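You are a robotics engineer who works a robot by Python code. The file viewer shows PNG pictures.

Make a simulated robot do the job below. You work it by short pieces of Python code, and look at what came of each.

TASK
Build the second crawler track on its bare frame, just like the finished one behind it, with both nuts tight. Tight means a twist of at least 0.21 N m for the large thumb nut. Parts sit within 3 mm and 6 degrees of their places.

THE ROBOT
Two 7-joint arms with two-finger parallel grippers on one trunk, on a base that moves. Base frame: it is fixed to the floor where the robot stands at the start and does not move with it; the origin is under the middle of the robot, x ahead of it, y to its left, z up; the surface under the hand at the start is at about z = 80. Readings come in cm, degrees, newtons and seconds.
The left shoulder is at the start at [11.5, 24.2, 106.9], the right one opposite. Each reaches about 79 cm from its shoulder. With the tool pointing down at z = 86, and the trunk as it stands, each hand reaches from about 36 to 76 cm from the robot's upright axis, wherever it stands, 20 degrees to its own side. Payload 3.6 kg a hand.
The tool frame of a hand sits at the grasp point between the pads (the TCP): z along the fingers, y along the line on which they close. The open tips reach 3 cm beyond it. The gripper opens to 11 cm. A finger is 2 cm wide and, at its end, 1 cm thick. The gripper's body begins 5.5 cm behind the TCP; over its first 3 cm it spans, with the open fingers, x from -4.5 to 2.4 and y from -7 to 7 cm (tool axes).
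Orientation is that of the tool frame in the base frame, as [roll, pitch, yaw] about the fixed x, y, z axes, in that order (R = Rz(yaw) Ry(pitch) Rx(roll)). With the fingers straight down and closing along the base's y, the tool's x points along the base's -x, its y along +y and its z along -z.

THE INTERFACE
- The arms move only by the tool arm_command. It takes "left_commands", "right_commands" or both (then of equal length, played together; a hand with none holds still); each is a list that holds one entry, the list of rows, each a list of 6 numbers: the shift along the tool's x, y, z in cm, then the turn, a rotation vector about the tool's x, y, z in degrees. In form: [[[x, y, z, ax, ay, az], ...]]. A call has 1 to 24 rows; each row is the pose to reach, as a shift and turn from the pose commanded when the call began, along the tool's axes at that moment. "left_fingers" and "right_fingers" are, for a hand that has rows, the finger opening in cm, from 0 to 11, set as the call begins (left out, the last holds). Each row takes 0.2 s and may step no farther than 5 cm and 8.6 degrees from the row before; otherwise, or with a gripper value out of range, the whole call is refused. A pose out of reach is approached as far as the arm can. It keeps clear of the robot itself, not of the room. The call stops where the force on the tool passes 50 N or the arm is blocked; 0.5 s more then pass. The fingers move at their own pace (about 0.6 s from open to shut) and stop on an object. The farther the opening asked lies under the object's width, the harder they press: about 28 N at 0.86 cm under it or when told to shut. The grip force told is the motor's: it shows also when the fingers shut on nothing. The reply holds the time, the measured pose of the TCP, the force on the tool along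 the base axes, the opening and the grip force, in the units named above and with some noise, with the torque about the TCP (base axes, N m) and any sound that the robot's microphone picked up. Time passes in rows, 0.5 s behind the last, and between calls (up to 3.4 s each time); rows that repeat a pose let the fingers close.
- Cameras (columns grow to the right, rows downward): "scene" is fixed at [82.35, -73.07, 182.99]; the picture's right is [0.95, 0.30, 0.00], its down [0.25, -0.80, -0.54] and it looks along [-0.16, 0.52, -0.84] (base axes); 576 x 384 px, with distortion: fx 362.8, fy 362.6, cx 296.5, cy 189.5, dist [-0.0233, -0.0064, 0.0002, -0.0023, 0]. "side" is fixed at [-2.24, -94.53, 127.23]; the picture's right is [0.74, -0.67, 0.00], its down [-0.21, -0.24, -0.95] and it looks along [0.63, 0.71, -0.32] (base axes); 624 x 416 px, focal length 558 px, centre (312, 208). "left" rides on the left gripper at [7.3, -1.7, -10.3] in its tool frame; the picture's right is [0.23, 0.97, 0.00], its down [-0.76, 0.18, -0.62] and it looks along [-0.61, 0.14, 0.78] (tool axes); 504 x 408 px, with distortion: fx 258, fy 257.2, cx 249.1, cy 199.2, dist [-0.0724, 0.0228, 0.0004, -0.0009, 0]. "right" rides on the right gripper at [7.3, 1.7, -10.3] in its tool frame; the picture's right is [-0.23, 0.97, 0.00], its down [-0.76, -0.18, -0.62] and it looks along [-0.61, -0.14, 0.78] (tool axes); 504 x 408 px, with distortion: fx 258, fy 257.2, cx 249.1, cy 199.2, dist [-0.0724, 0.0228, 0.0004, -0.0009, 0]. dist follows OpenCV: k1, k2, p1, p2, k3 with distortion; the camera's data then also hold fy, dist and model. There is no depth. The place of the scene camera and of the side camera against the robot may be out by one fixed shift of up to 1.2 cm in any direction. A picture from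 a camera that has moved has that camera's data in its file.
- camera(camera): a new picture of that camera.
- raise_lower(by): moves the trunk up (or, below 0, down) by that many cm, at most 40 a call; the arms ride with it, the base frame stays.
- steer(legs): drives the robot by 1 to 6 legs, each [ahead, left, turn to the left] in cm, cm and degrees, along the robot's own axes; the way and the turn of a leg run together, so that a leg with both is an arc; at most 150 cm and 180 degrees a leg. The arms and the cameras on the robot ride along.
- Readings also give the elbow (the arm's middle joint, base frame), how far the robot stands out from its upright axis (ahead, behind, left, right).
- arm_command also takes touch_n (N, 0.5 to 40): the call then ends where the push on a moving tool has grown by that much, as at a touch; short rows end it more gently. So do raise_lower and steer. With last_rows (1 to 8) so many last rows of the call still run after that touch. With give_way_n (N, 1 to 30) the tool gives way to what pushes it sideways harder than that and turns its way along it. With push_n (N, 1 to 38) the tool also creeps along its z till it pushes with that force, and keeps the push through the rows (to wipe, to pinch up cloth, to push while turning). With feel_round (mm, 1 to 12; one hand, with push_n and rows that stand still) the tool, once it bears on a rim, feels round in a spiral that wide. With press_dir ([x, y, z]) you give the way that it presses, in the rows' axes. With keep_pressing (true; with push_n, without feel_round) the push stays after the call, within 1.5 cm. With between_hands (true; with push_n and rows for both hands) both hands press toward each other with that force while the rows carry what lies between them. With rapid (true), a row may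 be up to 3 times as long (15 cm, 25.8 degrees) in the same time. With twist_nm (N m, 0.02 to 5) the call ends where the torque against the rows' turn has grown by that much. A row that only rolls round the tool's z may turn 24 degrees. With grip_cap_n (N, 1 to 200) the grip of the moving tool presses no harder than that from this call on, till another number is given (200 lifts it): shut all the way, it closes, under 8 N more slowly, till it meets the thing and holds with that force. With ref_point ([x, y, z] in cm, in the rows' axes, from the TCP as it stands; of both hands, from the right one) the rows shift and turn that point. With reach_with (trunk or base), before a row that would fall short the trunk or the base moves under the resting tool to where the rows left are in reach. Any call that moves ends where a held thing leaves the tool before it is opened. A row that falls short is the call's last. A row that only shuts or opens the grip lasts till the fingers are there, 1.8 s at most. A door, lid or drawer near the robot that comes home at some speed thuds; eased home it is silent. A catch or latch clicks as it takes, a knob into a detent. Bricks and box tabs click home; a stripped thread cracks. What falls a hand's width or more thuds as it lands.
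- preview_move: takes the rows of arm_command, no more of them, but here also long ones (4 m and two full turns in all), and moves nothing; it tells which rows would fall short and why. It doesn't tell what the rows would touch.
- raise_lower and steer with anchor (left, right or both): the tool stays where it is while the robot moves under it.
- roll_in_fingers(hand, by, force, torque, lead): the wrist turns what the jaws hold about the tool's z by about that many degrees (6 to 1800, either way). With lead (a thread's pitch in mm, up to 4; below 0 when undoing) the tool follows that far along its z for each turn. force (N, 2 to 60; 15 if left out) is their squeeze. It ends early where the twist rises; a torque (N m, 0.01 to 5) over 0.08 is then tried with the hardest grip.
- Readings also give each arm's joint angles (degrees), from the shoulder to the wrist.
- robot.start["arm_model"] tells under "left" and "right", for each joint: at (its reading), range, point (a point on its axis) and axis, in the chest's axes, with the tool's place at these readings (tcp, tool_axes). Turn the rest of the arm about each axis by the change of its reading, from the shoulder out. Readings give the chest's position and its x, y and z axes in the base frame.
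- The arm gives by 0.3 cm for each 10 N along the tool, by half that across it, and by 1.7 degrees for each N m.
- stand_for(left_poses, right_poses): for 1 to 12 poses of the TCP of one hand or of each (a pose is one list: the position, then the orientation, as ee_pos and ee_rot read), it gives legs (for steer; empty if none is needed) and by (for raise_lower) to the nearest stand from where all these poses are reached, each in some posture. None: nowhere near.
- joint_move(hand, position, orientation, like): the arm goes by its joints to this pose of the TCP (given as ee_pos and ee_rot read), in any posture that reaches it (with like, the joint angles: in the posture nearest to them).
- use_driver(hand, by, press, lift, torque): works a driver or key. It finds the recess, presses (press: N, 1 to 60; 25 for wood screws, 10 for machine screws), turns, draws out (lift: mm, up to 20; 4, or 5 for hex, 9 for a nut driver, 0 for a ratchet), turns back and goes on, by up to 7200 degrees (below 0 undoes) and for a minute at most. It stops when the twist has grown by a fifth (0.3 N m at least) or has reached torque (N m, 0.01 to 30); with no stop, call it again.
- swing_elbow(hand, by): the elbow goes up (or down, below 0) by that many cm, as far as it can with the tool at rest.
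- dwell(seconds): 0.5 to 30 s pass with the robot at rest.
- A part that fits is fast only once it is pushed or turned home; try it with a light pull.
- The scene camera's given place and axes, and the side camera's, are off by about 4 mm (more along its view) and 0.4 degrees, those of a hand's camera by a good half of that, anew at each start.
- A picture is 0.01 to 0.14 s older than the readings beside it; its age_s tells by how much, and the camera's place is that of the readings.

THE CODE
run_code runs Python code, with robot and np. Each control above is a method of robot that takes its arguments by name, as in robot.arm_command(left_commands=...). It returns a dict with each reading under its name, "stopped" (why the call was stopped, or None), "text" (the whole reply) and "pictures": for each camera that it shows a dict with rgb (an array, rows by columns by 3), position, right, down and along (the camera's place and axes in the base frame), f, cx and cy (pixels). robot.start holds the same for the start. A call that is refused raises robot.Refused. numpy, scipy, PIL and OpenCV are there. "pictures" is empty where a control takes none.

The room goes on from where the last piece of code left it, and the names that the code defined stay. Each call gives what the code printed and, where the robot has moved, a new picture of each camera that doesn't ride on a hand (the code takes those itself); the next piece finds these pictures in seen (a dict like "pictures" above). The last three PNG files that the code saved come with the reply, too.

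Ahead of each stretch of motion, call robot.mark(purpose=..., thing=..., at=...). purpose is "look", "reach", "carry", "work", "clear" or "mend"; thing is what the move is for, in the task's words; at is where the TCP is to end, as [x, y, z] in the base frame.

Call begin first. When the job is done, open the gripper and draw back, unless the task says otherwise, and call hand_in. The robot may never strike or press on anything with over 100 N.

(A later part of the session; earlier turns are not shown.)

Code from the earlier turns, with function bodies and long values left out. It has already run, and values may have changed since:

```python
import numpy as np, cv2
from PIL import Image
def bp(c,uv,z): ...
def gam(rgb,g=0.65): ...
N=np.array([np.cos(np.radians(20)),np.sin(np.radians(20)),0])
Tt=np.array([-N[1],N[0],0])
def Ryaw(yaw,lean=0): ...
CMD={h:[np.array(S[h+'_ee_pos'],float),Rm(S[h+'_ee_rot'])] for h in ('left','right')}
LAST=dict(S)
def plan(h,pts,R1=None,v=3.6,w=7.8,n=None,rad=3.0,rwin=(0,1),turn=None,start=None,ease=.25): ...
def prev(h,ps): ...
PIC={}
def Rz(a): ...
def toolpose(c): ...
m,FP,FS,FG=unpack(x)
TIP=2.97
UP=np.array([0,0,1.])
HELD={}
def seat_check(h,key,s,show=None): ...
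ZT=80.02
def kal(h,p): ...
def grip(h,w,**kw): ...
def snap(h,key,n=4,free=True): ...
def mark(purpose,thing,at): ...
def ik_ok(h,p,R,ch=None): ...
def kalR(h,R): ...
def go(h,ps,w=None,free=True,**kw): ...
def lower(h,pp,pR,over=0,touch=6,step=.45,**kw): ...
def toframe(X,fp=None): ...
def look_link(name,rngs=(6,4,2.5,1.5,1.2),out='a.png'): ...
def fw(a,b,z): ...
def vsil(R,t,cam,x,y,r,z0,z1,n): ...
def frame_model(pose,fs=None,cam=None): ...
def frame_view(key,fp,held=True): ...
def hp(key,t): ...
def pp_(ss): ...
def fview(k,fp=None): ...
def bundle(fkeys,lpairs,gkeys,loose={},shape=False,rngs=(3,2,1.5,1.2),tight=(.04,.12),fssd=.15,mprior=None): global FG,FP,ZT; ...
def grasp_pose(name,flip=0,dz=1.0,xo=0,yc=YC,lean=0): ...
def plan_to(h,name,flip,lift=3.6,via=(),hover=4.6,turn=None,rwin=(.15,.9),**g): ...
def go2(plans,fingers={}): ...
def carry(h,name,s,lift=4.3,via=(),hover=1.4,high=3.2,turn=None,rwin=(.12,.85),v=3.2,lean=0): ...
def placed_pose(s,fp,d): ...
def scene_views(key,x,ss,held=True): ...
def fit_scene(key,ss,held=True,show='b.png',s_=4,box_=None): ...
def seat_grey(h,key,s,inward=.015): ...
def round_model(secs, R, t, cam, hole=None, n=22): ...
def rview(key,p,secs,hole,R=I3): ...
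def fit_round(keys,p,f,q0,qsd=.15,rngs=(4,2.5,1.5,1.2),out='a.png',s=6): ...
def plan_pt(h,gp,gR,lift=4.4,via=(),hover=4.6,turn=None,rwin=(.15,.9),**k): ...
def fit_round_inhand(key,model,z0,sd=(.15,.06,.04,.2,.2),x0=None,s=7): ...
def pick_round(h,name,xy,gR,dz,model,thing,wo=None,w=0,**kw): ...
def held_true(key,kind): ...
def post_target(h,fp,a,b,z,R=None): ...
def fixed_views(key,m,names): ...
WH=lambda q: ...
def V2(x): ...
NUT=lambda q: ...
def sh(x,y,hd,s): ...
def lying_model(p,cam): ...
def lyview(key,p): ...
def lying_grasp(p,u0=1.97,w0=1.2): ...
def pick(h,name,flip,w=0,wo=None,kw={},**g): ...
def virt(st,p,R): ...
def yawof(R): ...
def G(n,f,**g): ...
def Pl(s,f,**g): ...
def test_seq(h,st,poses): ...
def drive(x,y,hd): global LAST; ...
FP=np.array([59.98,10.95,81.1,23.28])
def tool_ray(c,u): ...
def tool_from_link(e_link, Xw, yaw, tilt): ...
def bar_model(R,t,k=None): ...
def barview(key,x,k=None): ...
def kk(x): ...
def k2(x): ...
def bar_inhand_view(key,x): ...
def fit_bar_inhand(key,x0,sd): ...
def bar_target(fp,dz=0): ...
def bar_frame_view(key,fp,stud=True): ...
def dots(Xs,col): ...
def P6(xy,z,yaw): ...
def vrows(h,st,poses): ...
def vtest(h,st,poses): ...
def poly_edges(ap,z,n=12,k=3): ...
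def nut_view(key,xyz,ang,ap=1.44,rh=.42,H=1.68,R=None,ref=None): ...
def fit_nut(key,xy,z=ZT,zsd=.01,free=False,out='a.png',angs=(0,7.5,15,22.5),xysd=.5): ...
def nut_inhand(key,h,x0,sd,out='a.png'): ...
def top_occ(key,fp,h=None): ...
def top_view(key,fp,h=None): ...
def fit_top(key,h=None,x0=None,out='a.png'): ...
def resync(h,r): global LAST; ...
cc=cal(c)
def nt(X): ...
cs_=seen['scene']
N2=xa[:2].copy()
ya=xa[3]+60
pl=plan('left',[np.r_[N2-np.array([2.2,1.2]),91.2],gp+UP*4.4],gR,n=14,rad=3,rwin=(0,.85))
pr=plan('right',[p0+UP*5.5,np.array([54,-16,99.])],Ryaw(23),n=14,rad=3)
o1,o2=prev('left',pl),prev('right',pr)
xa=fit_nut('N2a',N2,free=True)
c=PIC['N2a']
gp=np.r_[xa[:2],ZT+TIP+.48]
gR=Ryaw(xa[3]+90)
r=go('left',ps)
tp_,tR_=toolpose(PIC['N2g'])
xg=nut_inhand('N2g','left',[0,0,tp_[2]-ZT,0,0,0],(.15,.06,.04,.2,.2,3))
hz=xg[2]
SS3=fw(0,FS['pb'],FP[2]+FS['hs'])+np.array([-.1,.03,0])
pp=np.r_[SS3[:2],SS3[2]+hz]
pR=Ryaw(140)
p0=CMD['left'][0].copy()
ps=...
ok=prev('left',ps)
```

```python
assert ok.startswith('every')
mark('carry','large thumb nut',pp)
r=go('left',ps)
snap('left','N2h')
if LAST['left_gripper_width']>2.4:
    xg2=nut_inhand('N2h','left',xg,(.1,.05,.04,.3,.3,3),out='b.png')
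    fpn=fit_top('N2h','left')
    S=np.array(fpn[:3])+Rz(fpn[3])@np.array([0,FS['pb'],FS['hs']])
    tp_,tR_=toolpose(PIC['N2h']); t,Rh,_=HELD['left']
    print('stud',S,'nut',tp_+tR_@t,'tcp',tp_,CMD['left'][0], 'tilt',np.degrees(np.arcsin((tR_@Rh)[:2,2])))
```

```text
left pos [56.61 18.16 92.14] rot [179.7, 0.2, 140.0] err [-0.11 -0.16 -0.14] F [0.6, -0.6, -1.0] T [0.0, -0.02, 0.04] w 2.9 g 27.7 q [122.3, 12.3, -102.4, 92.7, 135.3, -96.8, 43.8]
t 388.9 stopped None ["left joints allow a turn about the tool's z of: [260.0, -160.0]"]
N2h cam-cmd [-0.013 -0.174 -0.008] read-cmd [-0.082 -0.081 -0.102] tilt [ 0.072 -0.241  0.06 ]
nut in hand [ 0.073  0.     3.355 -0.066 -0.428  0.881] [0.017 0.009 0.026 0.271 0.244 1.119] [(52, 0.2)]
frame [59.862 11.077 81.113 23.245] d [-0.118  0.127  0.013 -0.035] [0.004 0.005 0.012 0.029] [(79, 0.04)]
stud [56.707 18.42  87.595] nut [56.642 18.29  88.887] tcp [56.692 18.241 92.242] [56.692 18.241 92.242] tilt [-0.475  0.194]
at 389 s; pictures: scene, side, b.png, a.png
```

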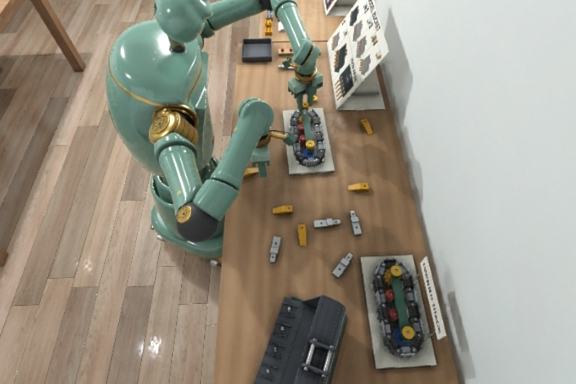

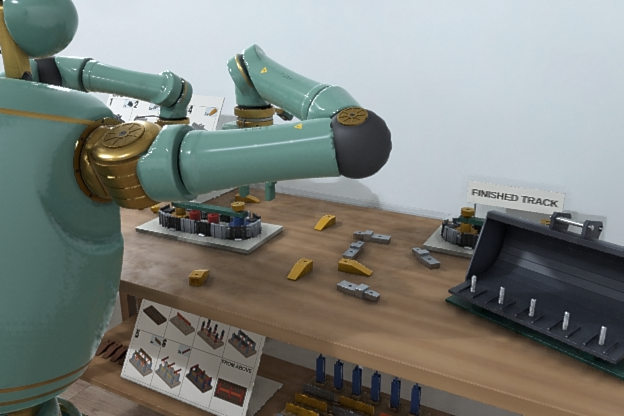

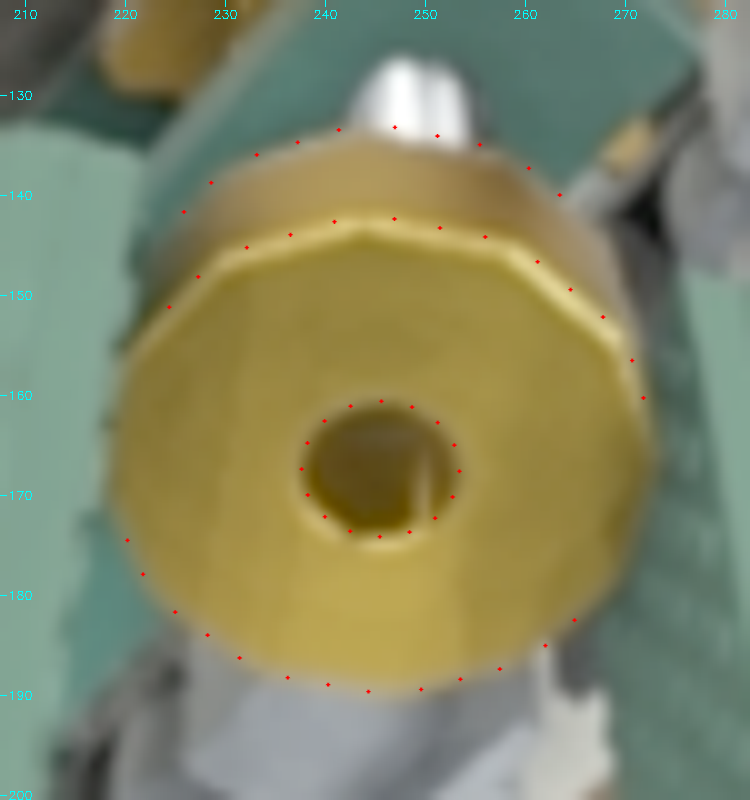

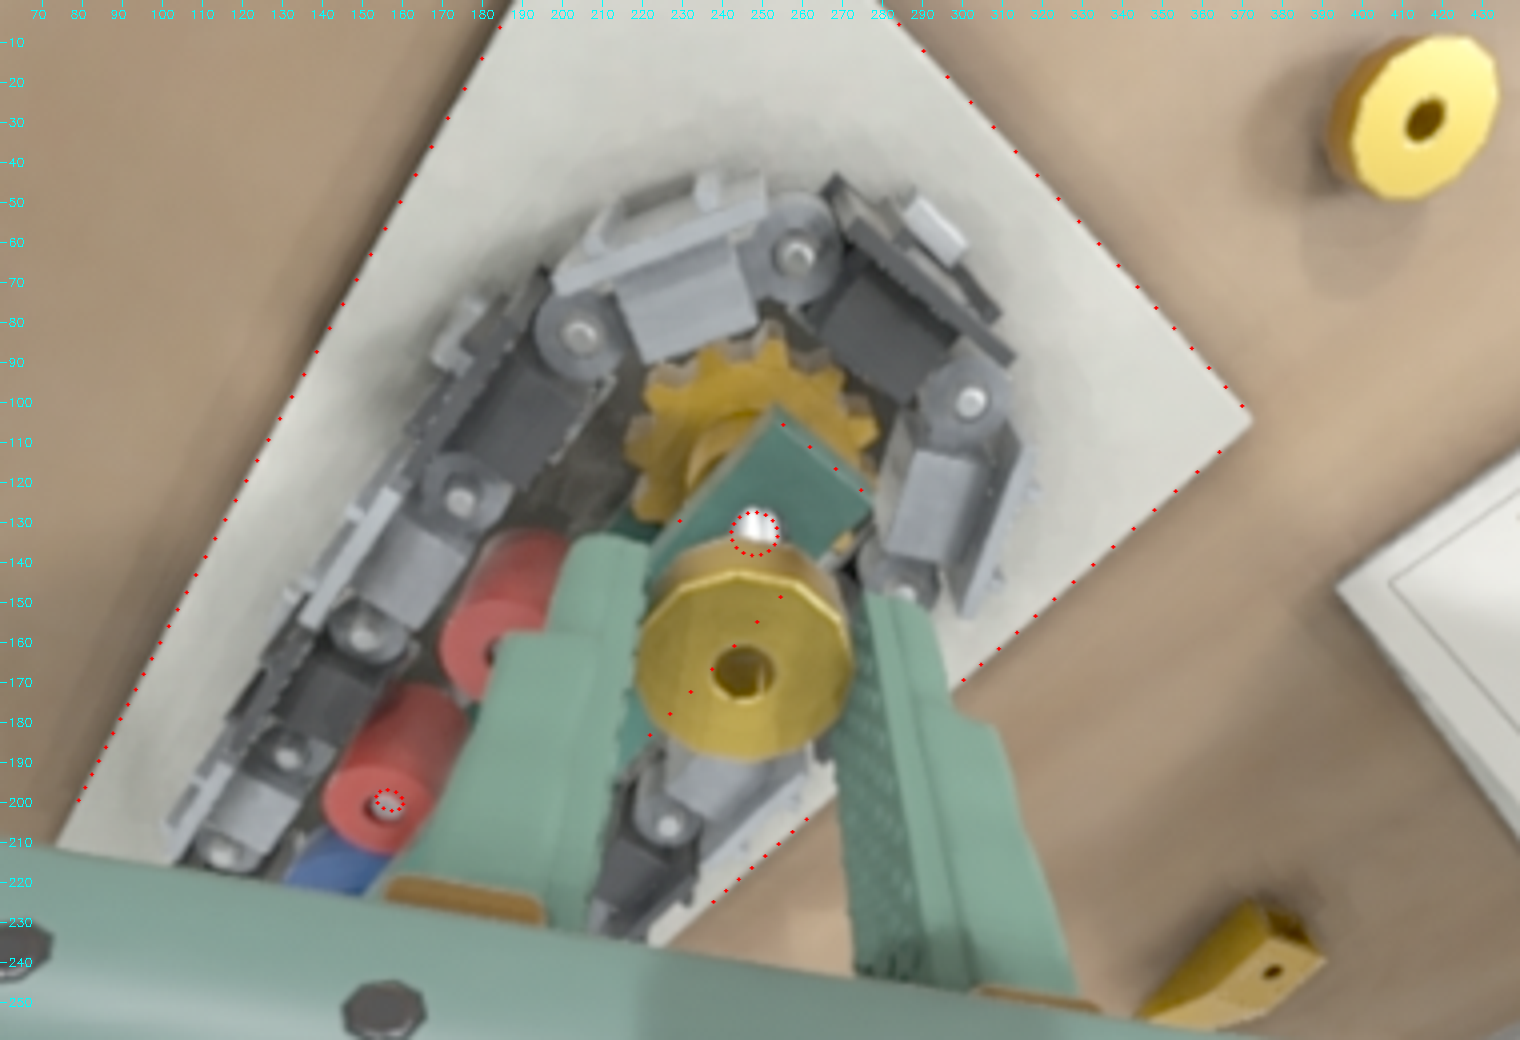

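```python
p0,R0c=CMD['left'][0].copy(),CMD['left'][1].copy()
xy=S[:2]-0.6*(tR_@t)[:2]
zc=S[2]+t[2]
print(xy,zc)
zs=[p0[2]-.3,p0[2]-.65,zc+.35,zc+.12,zc-.08,zc-.28,zc-.48]+list(np.arange(zc-.64,zc-1.25,-.13))
ps=[(np.r_[xy,z],R0c) for z in zs]
mark('carry','large thumb nut',np.r_[xy,zc-.88])
r=go('left',ps,touch_n=3.5)
snap('left','N2t',free=False)
xg3=nut_inhand('N2t','left',xg2,(.1,.05,.04,.3,.3,5),out=None)
fp_=fit_top('N2t','left',fpn)
tp_,tR_=toolpose(PIC['N2t']); t,Rh,_=HELD['left']
print('nut foot in frame',np.round(toframe(tp_+tR_@t,fp_),3))
```

```text
[56.737 18.391] 90.94979142204409
left pos [56.73 18.37 91.1 ] rot [179.7, 0.1, 139.9] err [0. 0. 0.] F [0.6, 0.0, -0.5] T [0.0, 0.02, -0.01] w 2.9 g 27.8 q [121.0, 12.6, -102.8, 92.8, 133.6, -96.0, 43.4]
t 390.6 stopped stopped in row 6 (left hand): the force on the tool changed by as much as was asked; the commanded pose now lies on the row's line, as far along as the tool got ["left joints allow a turn about the tool's z of: [250.0, -160.0]", "stopped in row 6 (left hand): the force on the tool changed by as much as was asked; the commanded pose now lies on the row's line, as far along as the tool got"]
N2t cam-cmd [0.017 0.008 0.017] read-cmd [0. 0. 0.] tilt [-0.129 -0.063  0.013]
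nut in hand [ 0.089 -0.005  3.305 -0.092 -0.627  1.074] [0.016 0.008 0.023 0.263 0.233 1.015] [(52, 0.13)]
frame [59.858 10.921 81.064 23.17 ] d [-0.122 -0.029 -0.036 -0.11 ] [0.004 0.005 0.012 0.031] [(74, 0.04)]
nut foot in frame [0.028 8.159 6.731]
at 391 s; pictures: scene, side, a.png
```

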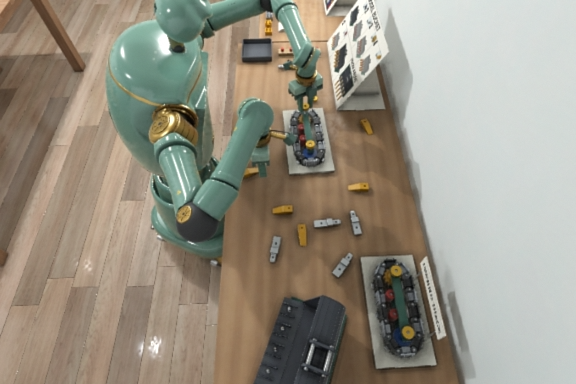

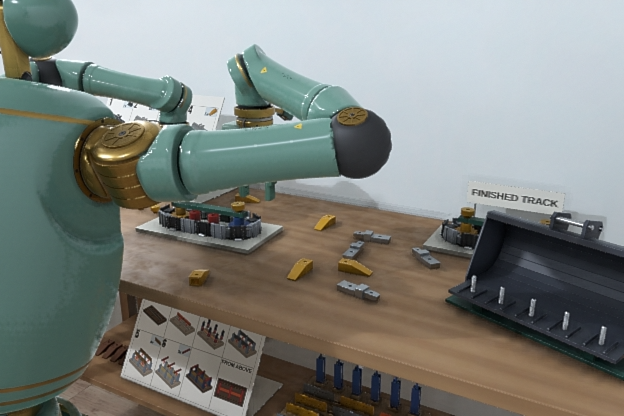

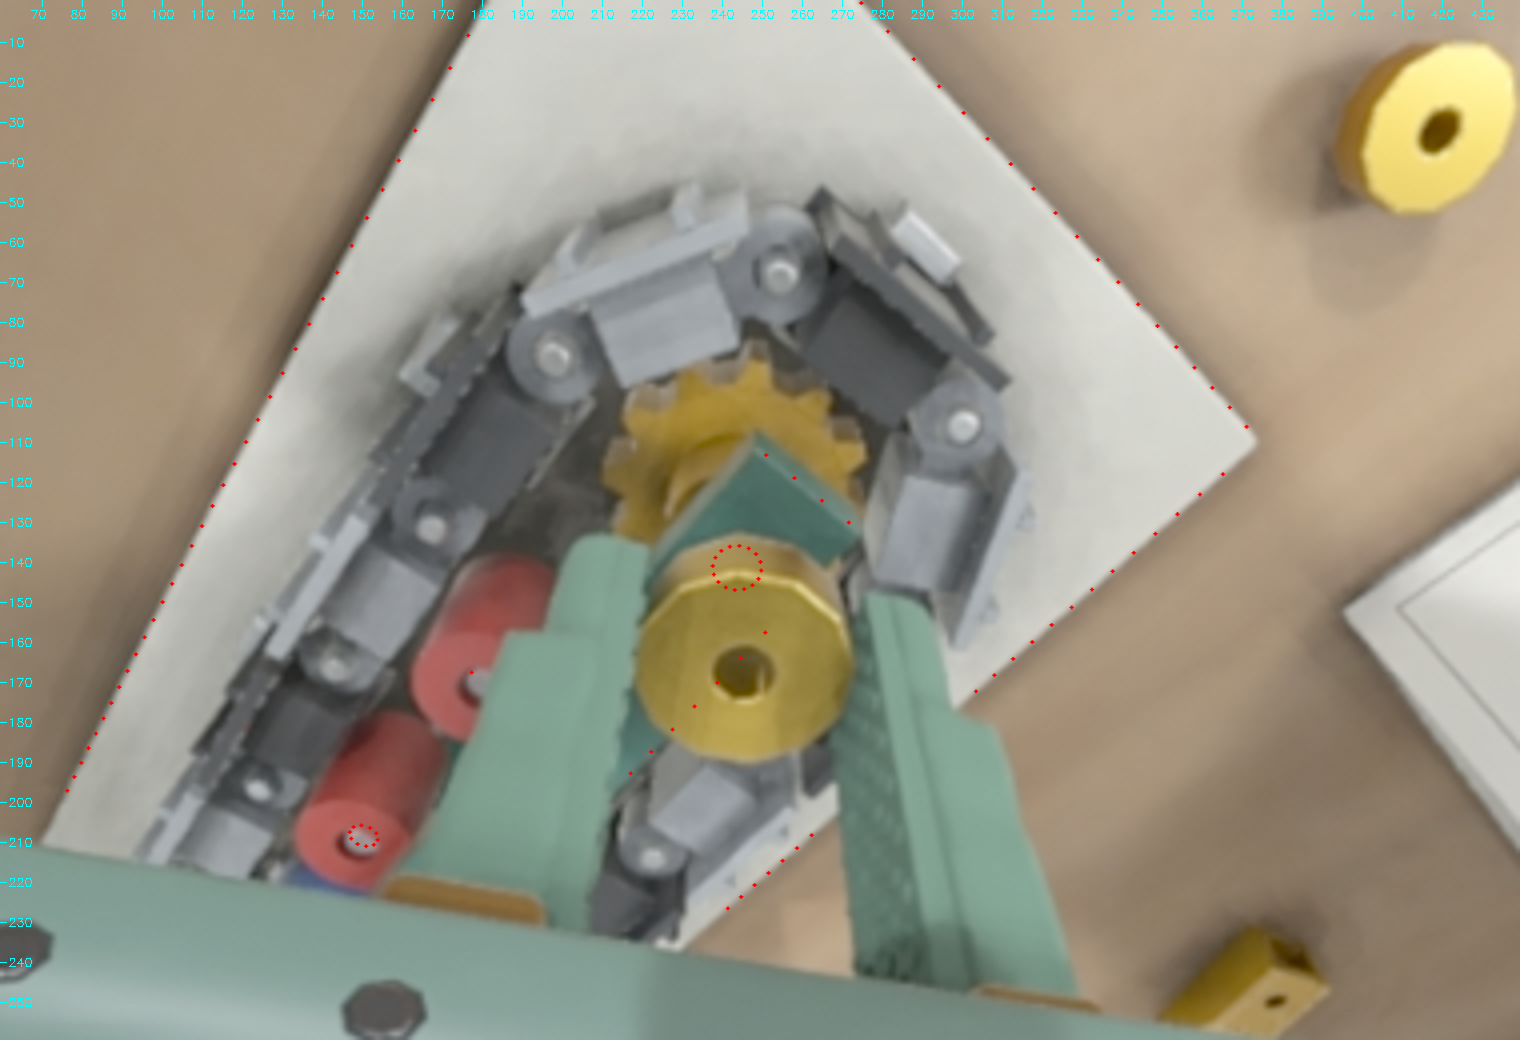

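```python
tm=np.array([.055,-.003,3.375])
foot=toframe(tp_+tR_@tm,fp_); print(foot)
dxy=Rz(fp_[3])@np.array([-foot[0],FS['pb']-foot[1],0])
p0,R0c=CMD['left'][0].copy(),CMD['left'][1].copy()
xy=(p0+dxy)[:2]; zc=p0[2]-(foot[2]-FS['hs']); print(dxy,zc,p0)
zs=[p0[2]+.03,p0[2],zc+.03,zc-.12,zc-.3,zc-.48]+list(np.arange(zc-.64,zc-1.25,-.13))
ps=[(np.r_[xy,z],R0c) for z in zs]
mark('mend','large thumb nut',np.r_[xy,zc-.88])
r=go('left',ps,touch_n=3.5)
snap('left','N2u',free=False)
xg3=nut_inhand('N2u','left',xg,(.1,.05,.04,.3,.3,5),out=None)
fp_=fit_top('N2u','left',fpn)
tp_,tR_=toolpose(PIC['N2u']); t,Rh,_=HELD['left']
print('nut foot in frame',np.round(toframe(tp_+tR_@t,fp_),3))
```

```text
[0.046 8.129 6.661]
[ 0.012 -0.144  0.   ] 90.92099291482648 [56.73 18.37 91.1 ]
left pos [56.82 18.22 90.04] rot [179.7, 0.1, 139.9] err [0. 0. 0.] F [1.6, 0.6, -1.0] T [-0.02, -0.03, -0.02] w 2.9 g 28.0 q [119.9, 12.3, -103.2, 93.0, 132.0, -95.0, 43.5]
t 393.4 stopped stopped in row 11 (left hand): the force on the tool changed by as much as was asked; the commanded pose now lies on the row's line, as far along as the tool got ["left joints allow a turn about the tool's z of: [250.0, -160.0]", "stopped in row 11 (left hand): the force on the tool changed by as much as was asked; the commanded pose now lies on the row's line, as far along as the tool got"]
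N2u cam-cmd [ 0.037 -0.01  -0.037] read-cmd [0. 0. 0.] tilt [-0.116 -0.037  0.092]
nut in hand [ 0.08  -0.005  3.33  -0.026 -0.521  0.607] [0.016 0.009 0.024 0.266 0.235 1.034] [(51, 0.15)]
frame [59.928 10.939 81.099 23.176] d [-0.052 -0.011 -0.001 -0.104] [0.004 0.004 0.011 0.032] [(69, 0.04)]
nut foot in frame [-0.014  7.988  5.611]
at 393 s; pictures: scene, side, a.png
```

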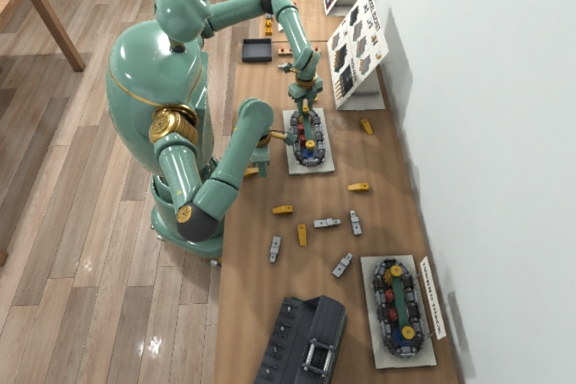

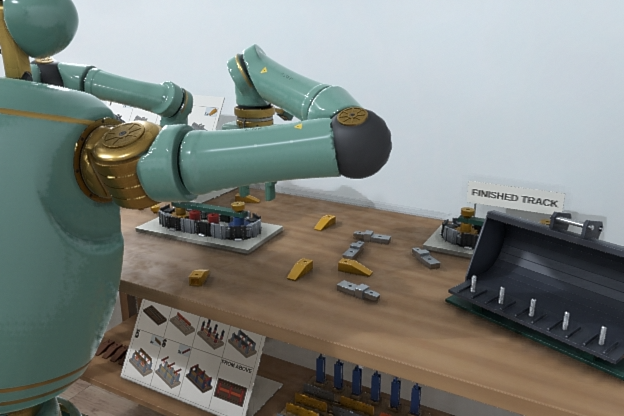

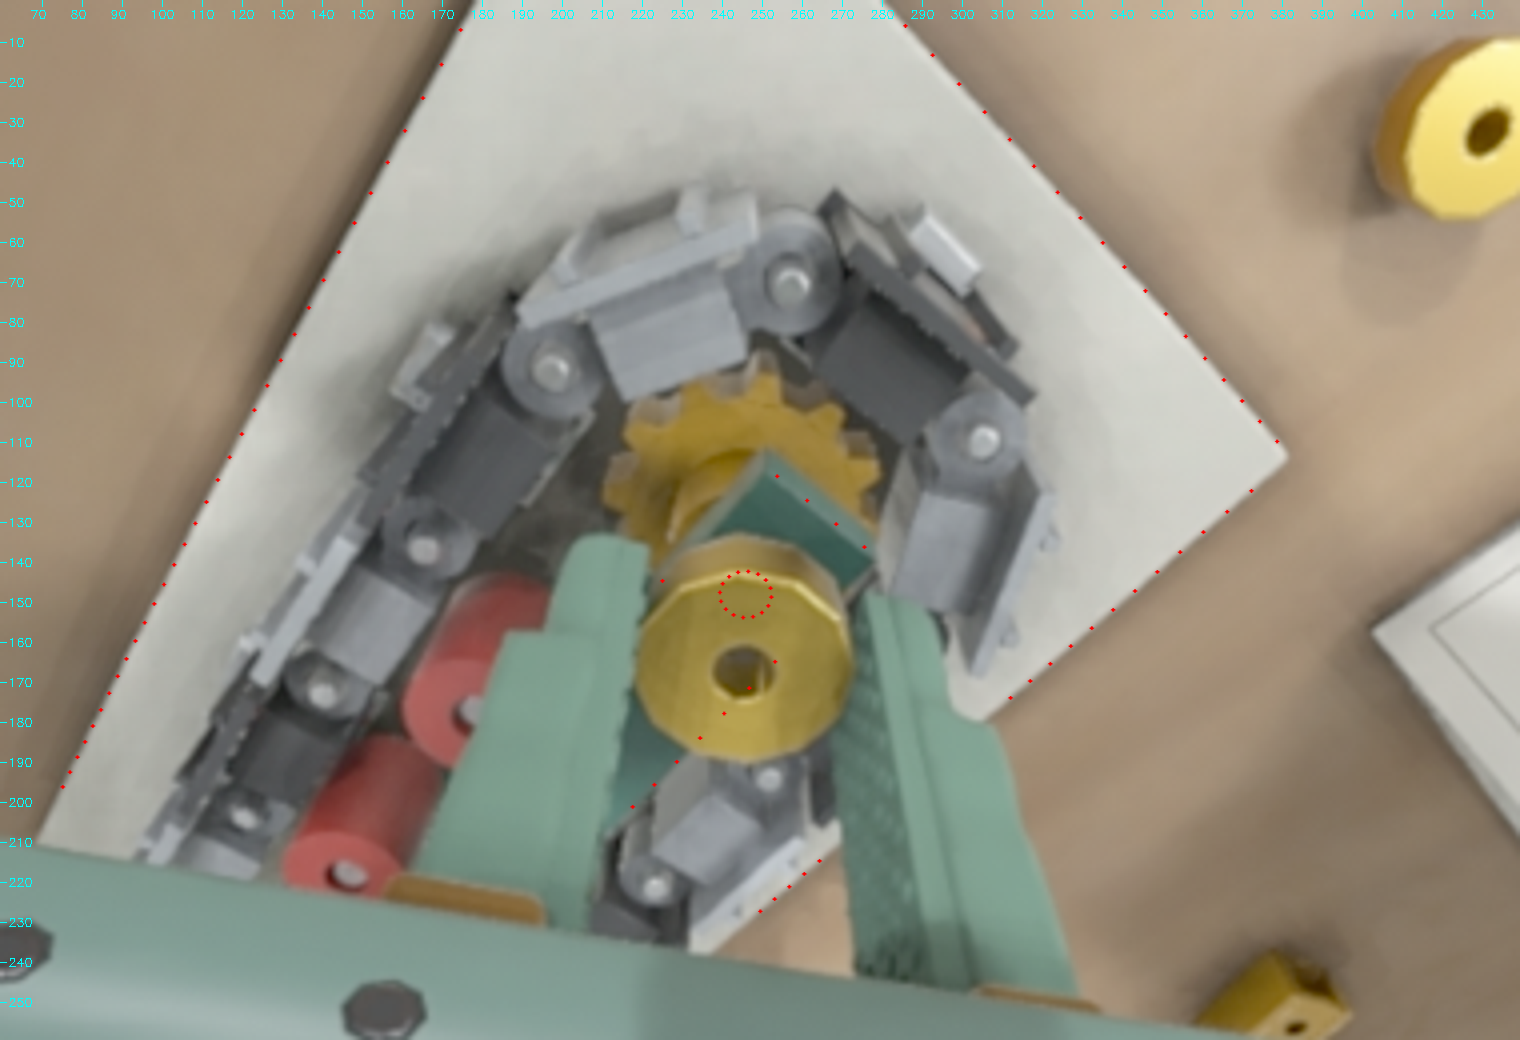

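```python
mark('work','large thumb nut',CMD['left'][0]-UP*.57)
r=robot.roll_in_fingers(hand='left',by=1800,lead=1.35,torque=.28)
print(r['text'])
resync('left',r)
snap('left','N2q',free=False)
fp_=fit_top('N2q',None,fpn,out='b.png')
S=np.array(fp_[:3])+Rz(fp_[3])@np.array([0,FS['pb'],5.1])
xa=fit_nut('N2q',S[:2],z=S[2],zsd=.3,xysd=.02)
print(np.round(toframe(xa[:3],fp_),3))
```

```text
time: 451.9
left_ee_pos: [56.84, 18.33, 89.8]
left_ee_rot: [-179.4, -0.2, -90.2]
left_force: [-0.6, 0.0, -0.1]
left_mean force: [-0.88, -0.14, -0.25]
left_torque: [0.03, 0.03, 0.01]
left_gripper_width: 4.51
left_grip_force: 0.0
left_joint angles: [93.3, 11.3, -70.9, 93.4, 128.8, -135.5, -164.2]
left_elbow: [38.23, 39.58, 101.17]
right_ee_pos: [53.98, -16.16, 98.81]
right_ee_rot: [179.9, -0.1, 23.3]
right_force: [-0.4, 0.8, 0.1]
right_mean force: [-0.26, -0.09, 0.2]
right_torque: [0.02, 0.03, 0.01]
right_gripper_width: 4.28
right_grip_force: 0.0
right_joint angles: [130.1, 77.0, -88.5, 139.5, -112.4, 127.4, 19.3]
right_elbow: [50.21, -44.17, 110.74]
trunk travel left (down, up): [-18.5, 57.8]
robot x, y, heading: [10.34, -2.09, 22.8]
stands out: [56.9, 32.8, 34.0, 60.3]
chest position: [19.18, 1.44, 107.25]
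chest axes: [[0.8869, 0.3752, -0.2695], [-0.3895, 0.921, 0.0002], [0.2483, 0.1049, 0.963]]
fingers rolled: 1130.0
strokes: 7
N2q cam-cmd [-0.024 -0.08   0.019] read-cmd [0. 0. 0.] tilt [-0.039  0.21   0.073]
frame [60.02  11.067 81.089 23.244] d [ 0.04   0.117 -0.011 -0.036] [0.008 0.015 0.01  0.057] [(48, 0.06)]
nut [56.839 18.426 86.276  3.891  1.45   0.424] [0.006 0.015 0.026 1.206 0.003 0.003] [(61, 0.22)]
[-0.018  8.017  5.187]
at 452 s; pictures: scene, side, b.png, a.png
```

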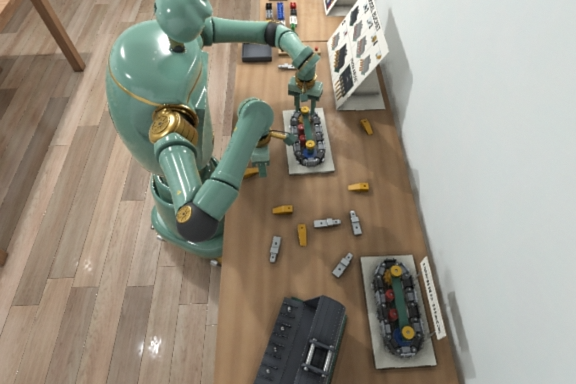

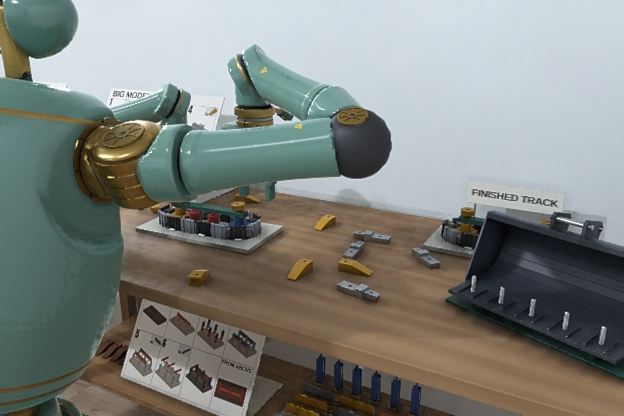

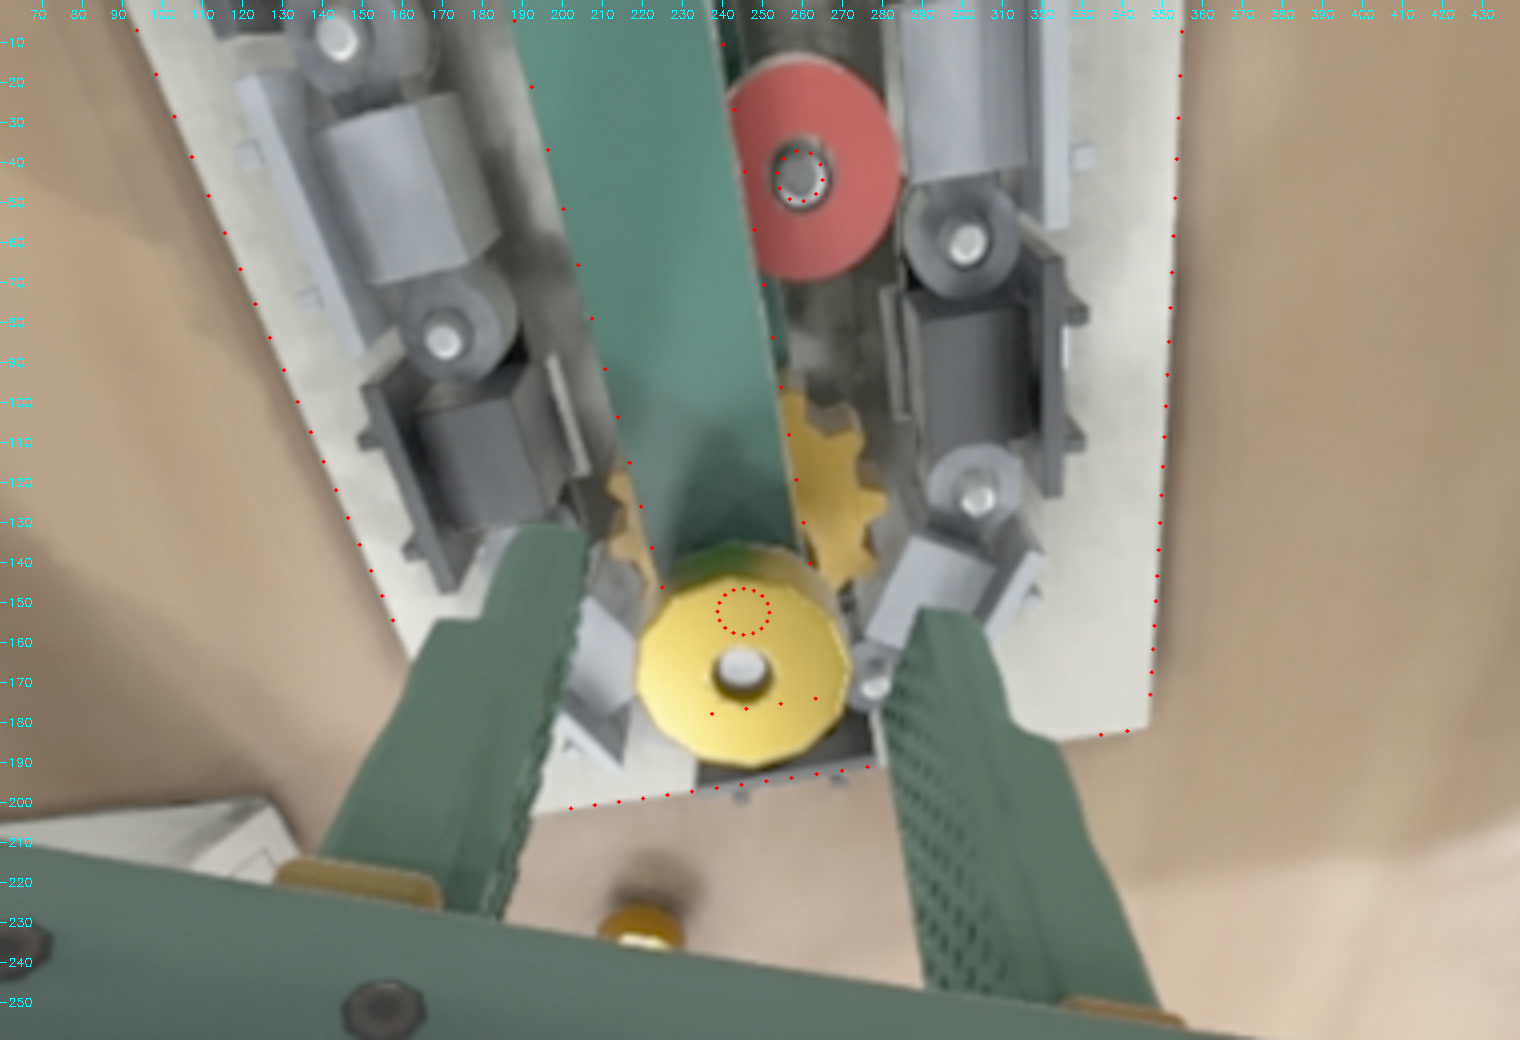

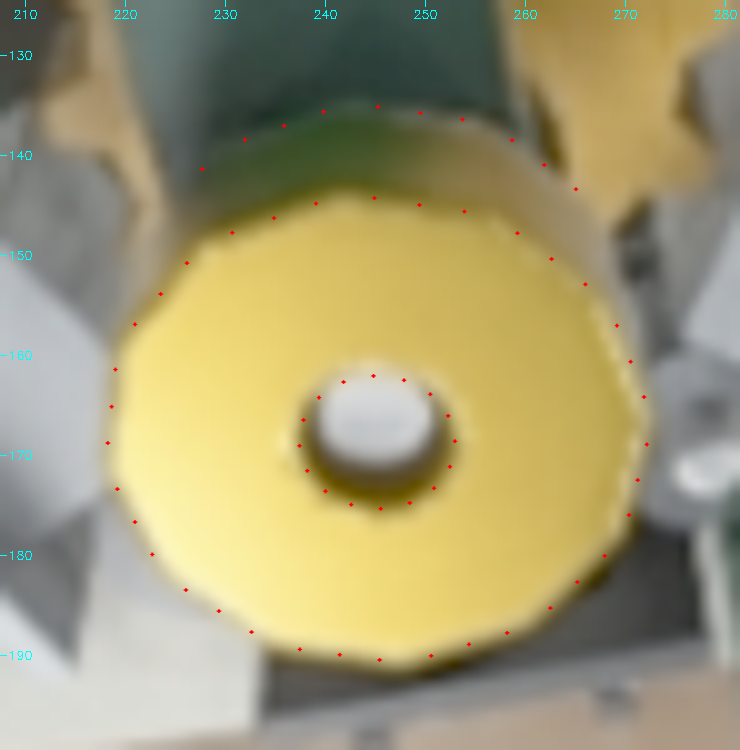

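```python
r=robot.roll_in_fingers(hand='left',by=720,lead=1.35,torque=.28)
print(r['text'])
resync('left',r)
snap('left','N2w',free=False)
fp_=fit_top('N2w',None,fpn,out='b.png')
S=np.array(fp_[:3])+Rz(fp_[3])@np.array([0,FS['pb'],5.1])
xa=fit_nut('N2w',S[:2],z=S[2],zsd=.3,xysd=.02)
print(np.round(toframe(xa[:3],fp_),3))
```

```text
time: 500.5
left_ee_pos: [56.66, 18.31, 89.99]
left_ee_rot: [179.9, -0.6, 47.1]
left_force: [0.0, 0.4, -0.3]
left_mean force: [-0.02, 0.2, -0.26]
left_torque: [0.0, 0.03, 0.01]
left_gripper_width: 4.5
left_grip_force: 0.0
left_joint angles: [113.5, 13.3, -95.6, 93.4, 129.3, -103.7, -44.0]
left_elbow: [38.3, 40.53, 110.69]
right_ee_pos: [53.98, -16.15, 98.82]
right_ee_rot: [179.9, -0.1, 23.3]
right_force: [1.0, -0.2, -0.2]
right_mean force: [0.02, 0.0, 0.15]
right_torque: [0.0, 0.02, -0.01]
right_gripper_width: 4.28
right_grip_force: 0.1
right_joint angles: [130.1, 77.0, -88.5, 139.5, -112.4, 127.4, 19.3]
right_elbow: [50.21, -44.17, 110.74]
trunk travel left (down, up): [-18.5, 57.8]
robot x, y, heading: [10.34, -2.09, 22.8]
stands out: [59.3, 32.8, 34.3, 60.3]
chest position: [19.18, 1.44, 107.25]
chest axes: [[0.8869, 0.3752, -0.2695], [-0.3895, 0.921, 0.0002], [0.2483, 0.1049, 0.963]]
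fingers rolled: 363.0
strokes: 6
stopped: the twist at the wrist rose to the torque asked for
N2w cam-cmd [ 0.007  0.008 -0.088] read-cmd [0. 0. 0.] tilt [-0.136 -0.006 -0.09 ]
frame [59.891 11.041 81.21  23.375] d [-0.089  0.091  0.11   0.095] [0.003 0.004 0.012 0.024] [(74, 0.07)]
nut [56.702 18.398 86.295 -3.324  1.454  0.422] [0.008 0.013 0.026 1.071 0.003 0.003] [(60, 0.15)]
[-0.008  8.019  5.085]
at 501 s; pictures: scene, side, b.png, a.png
```

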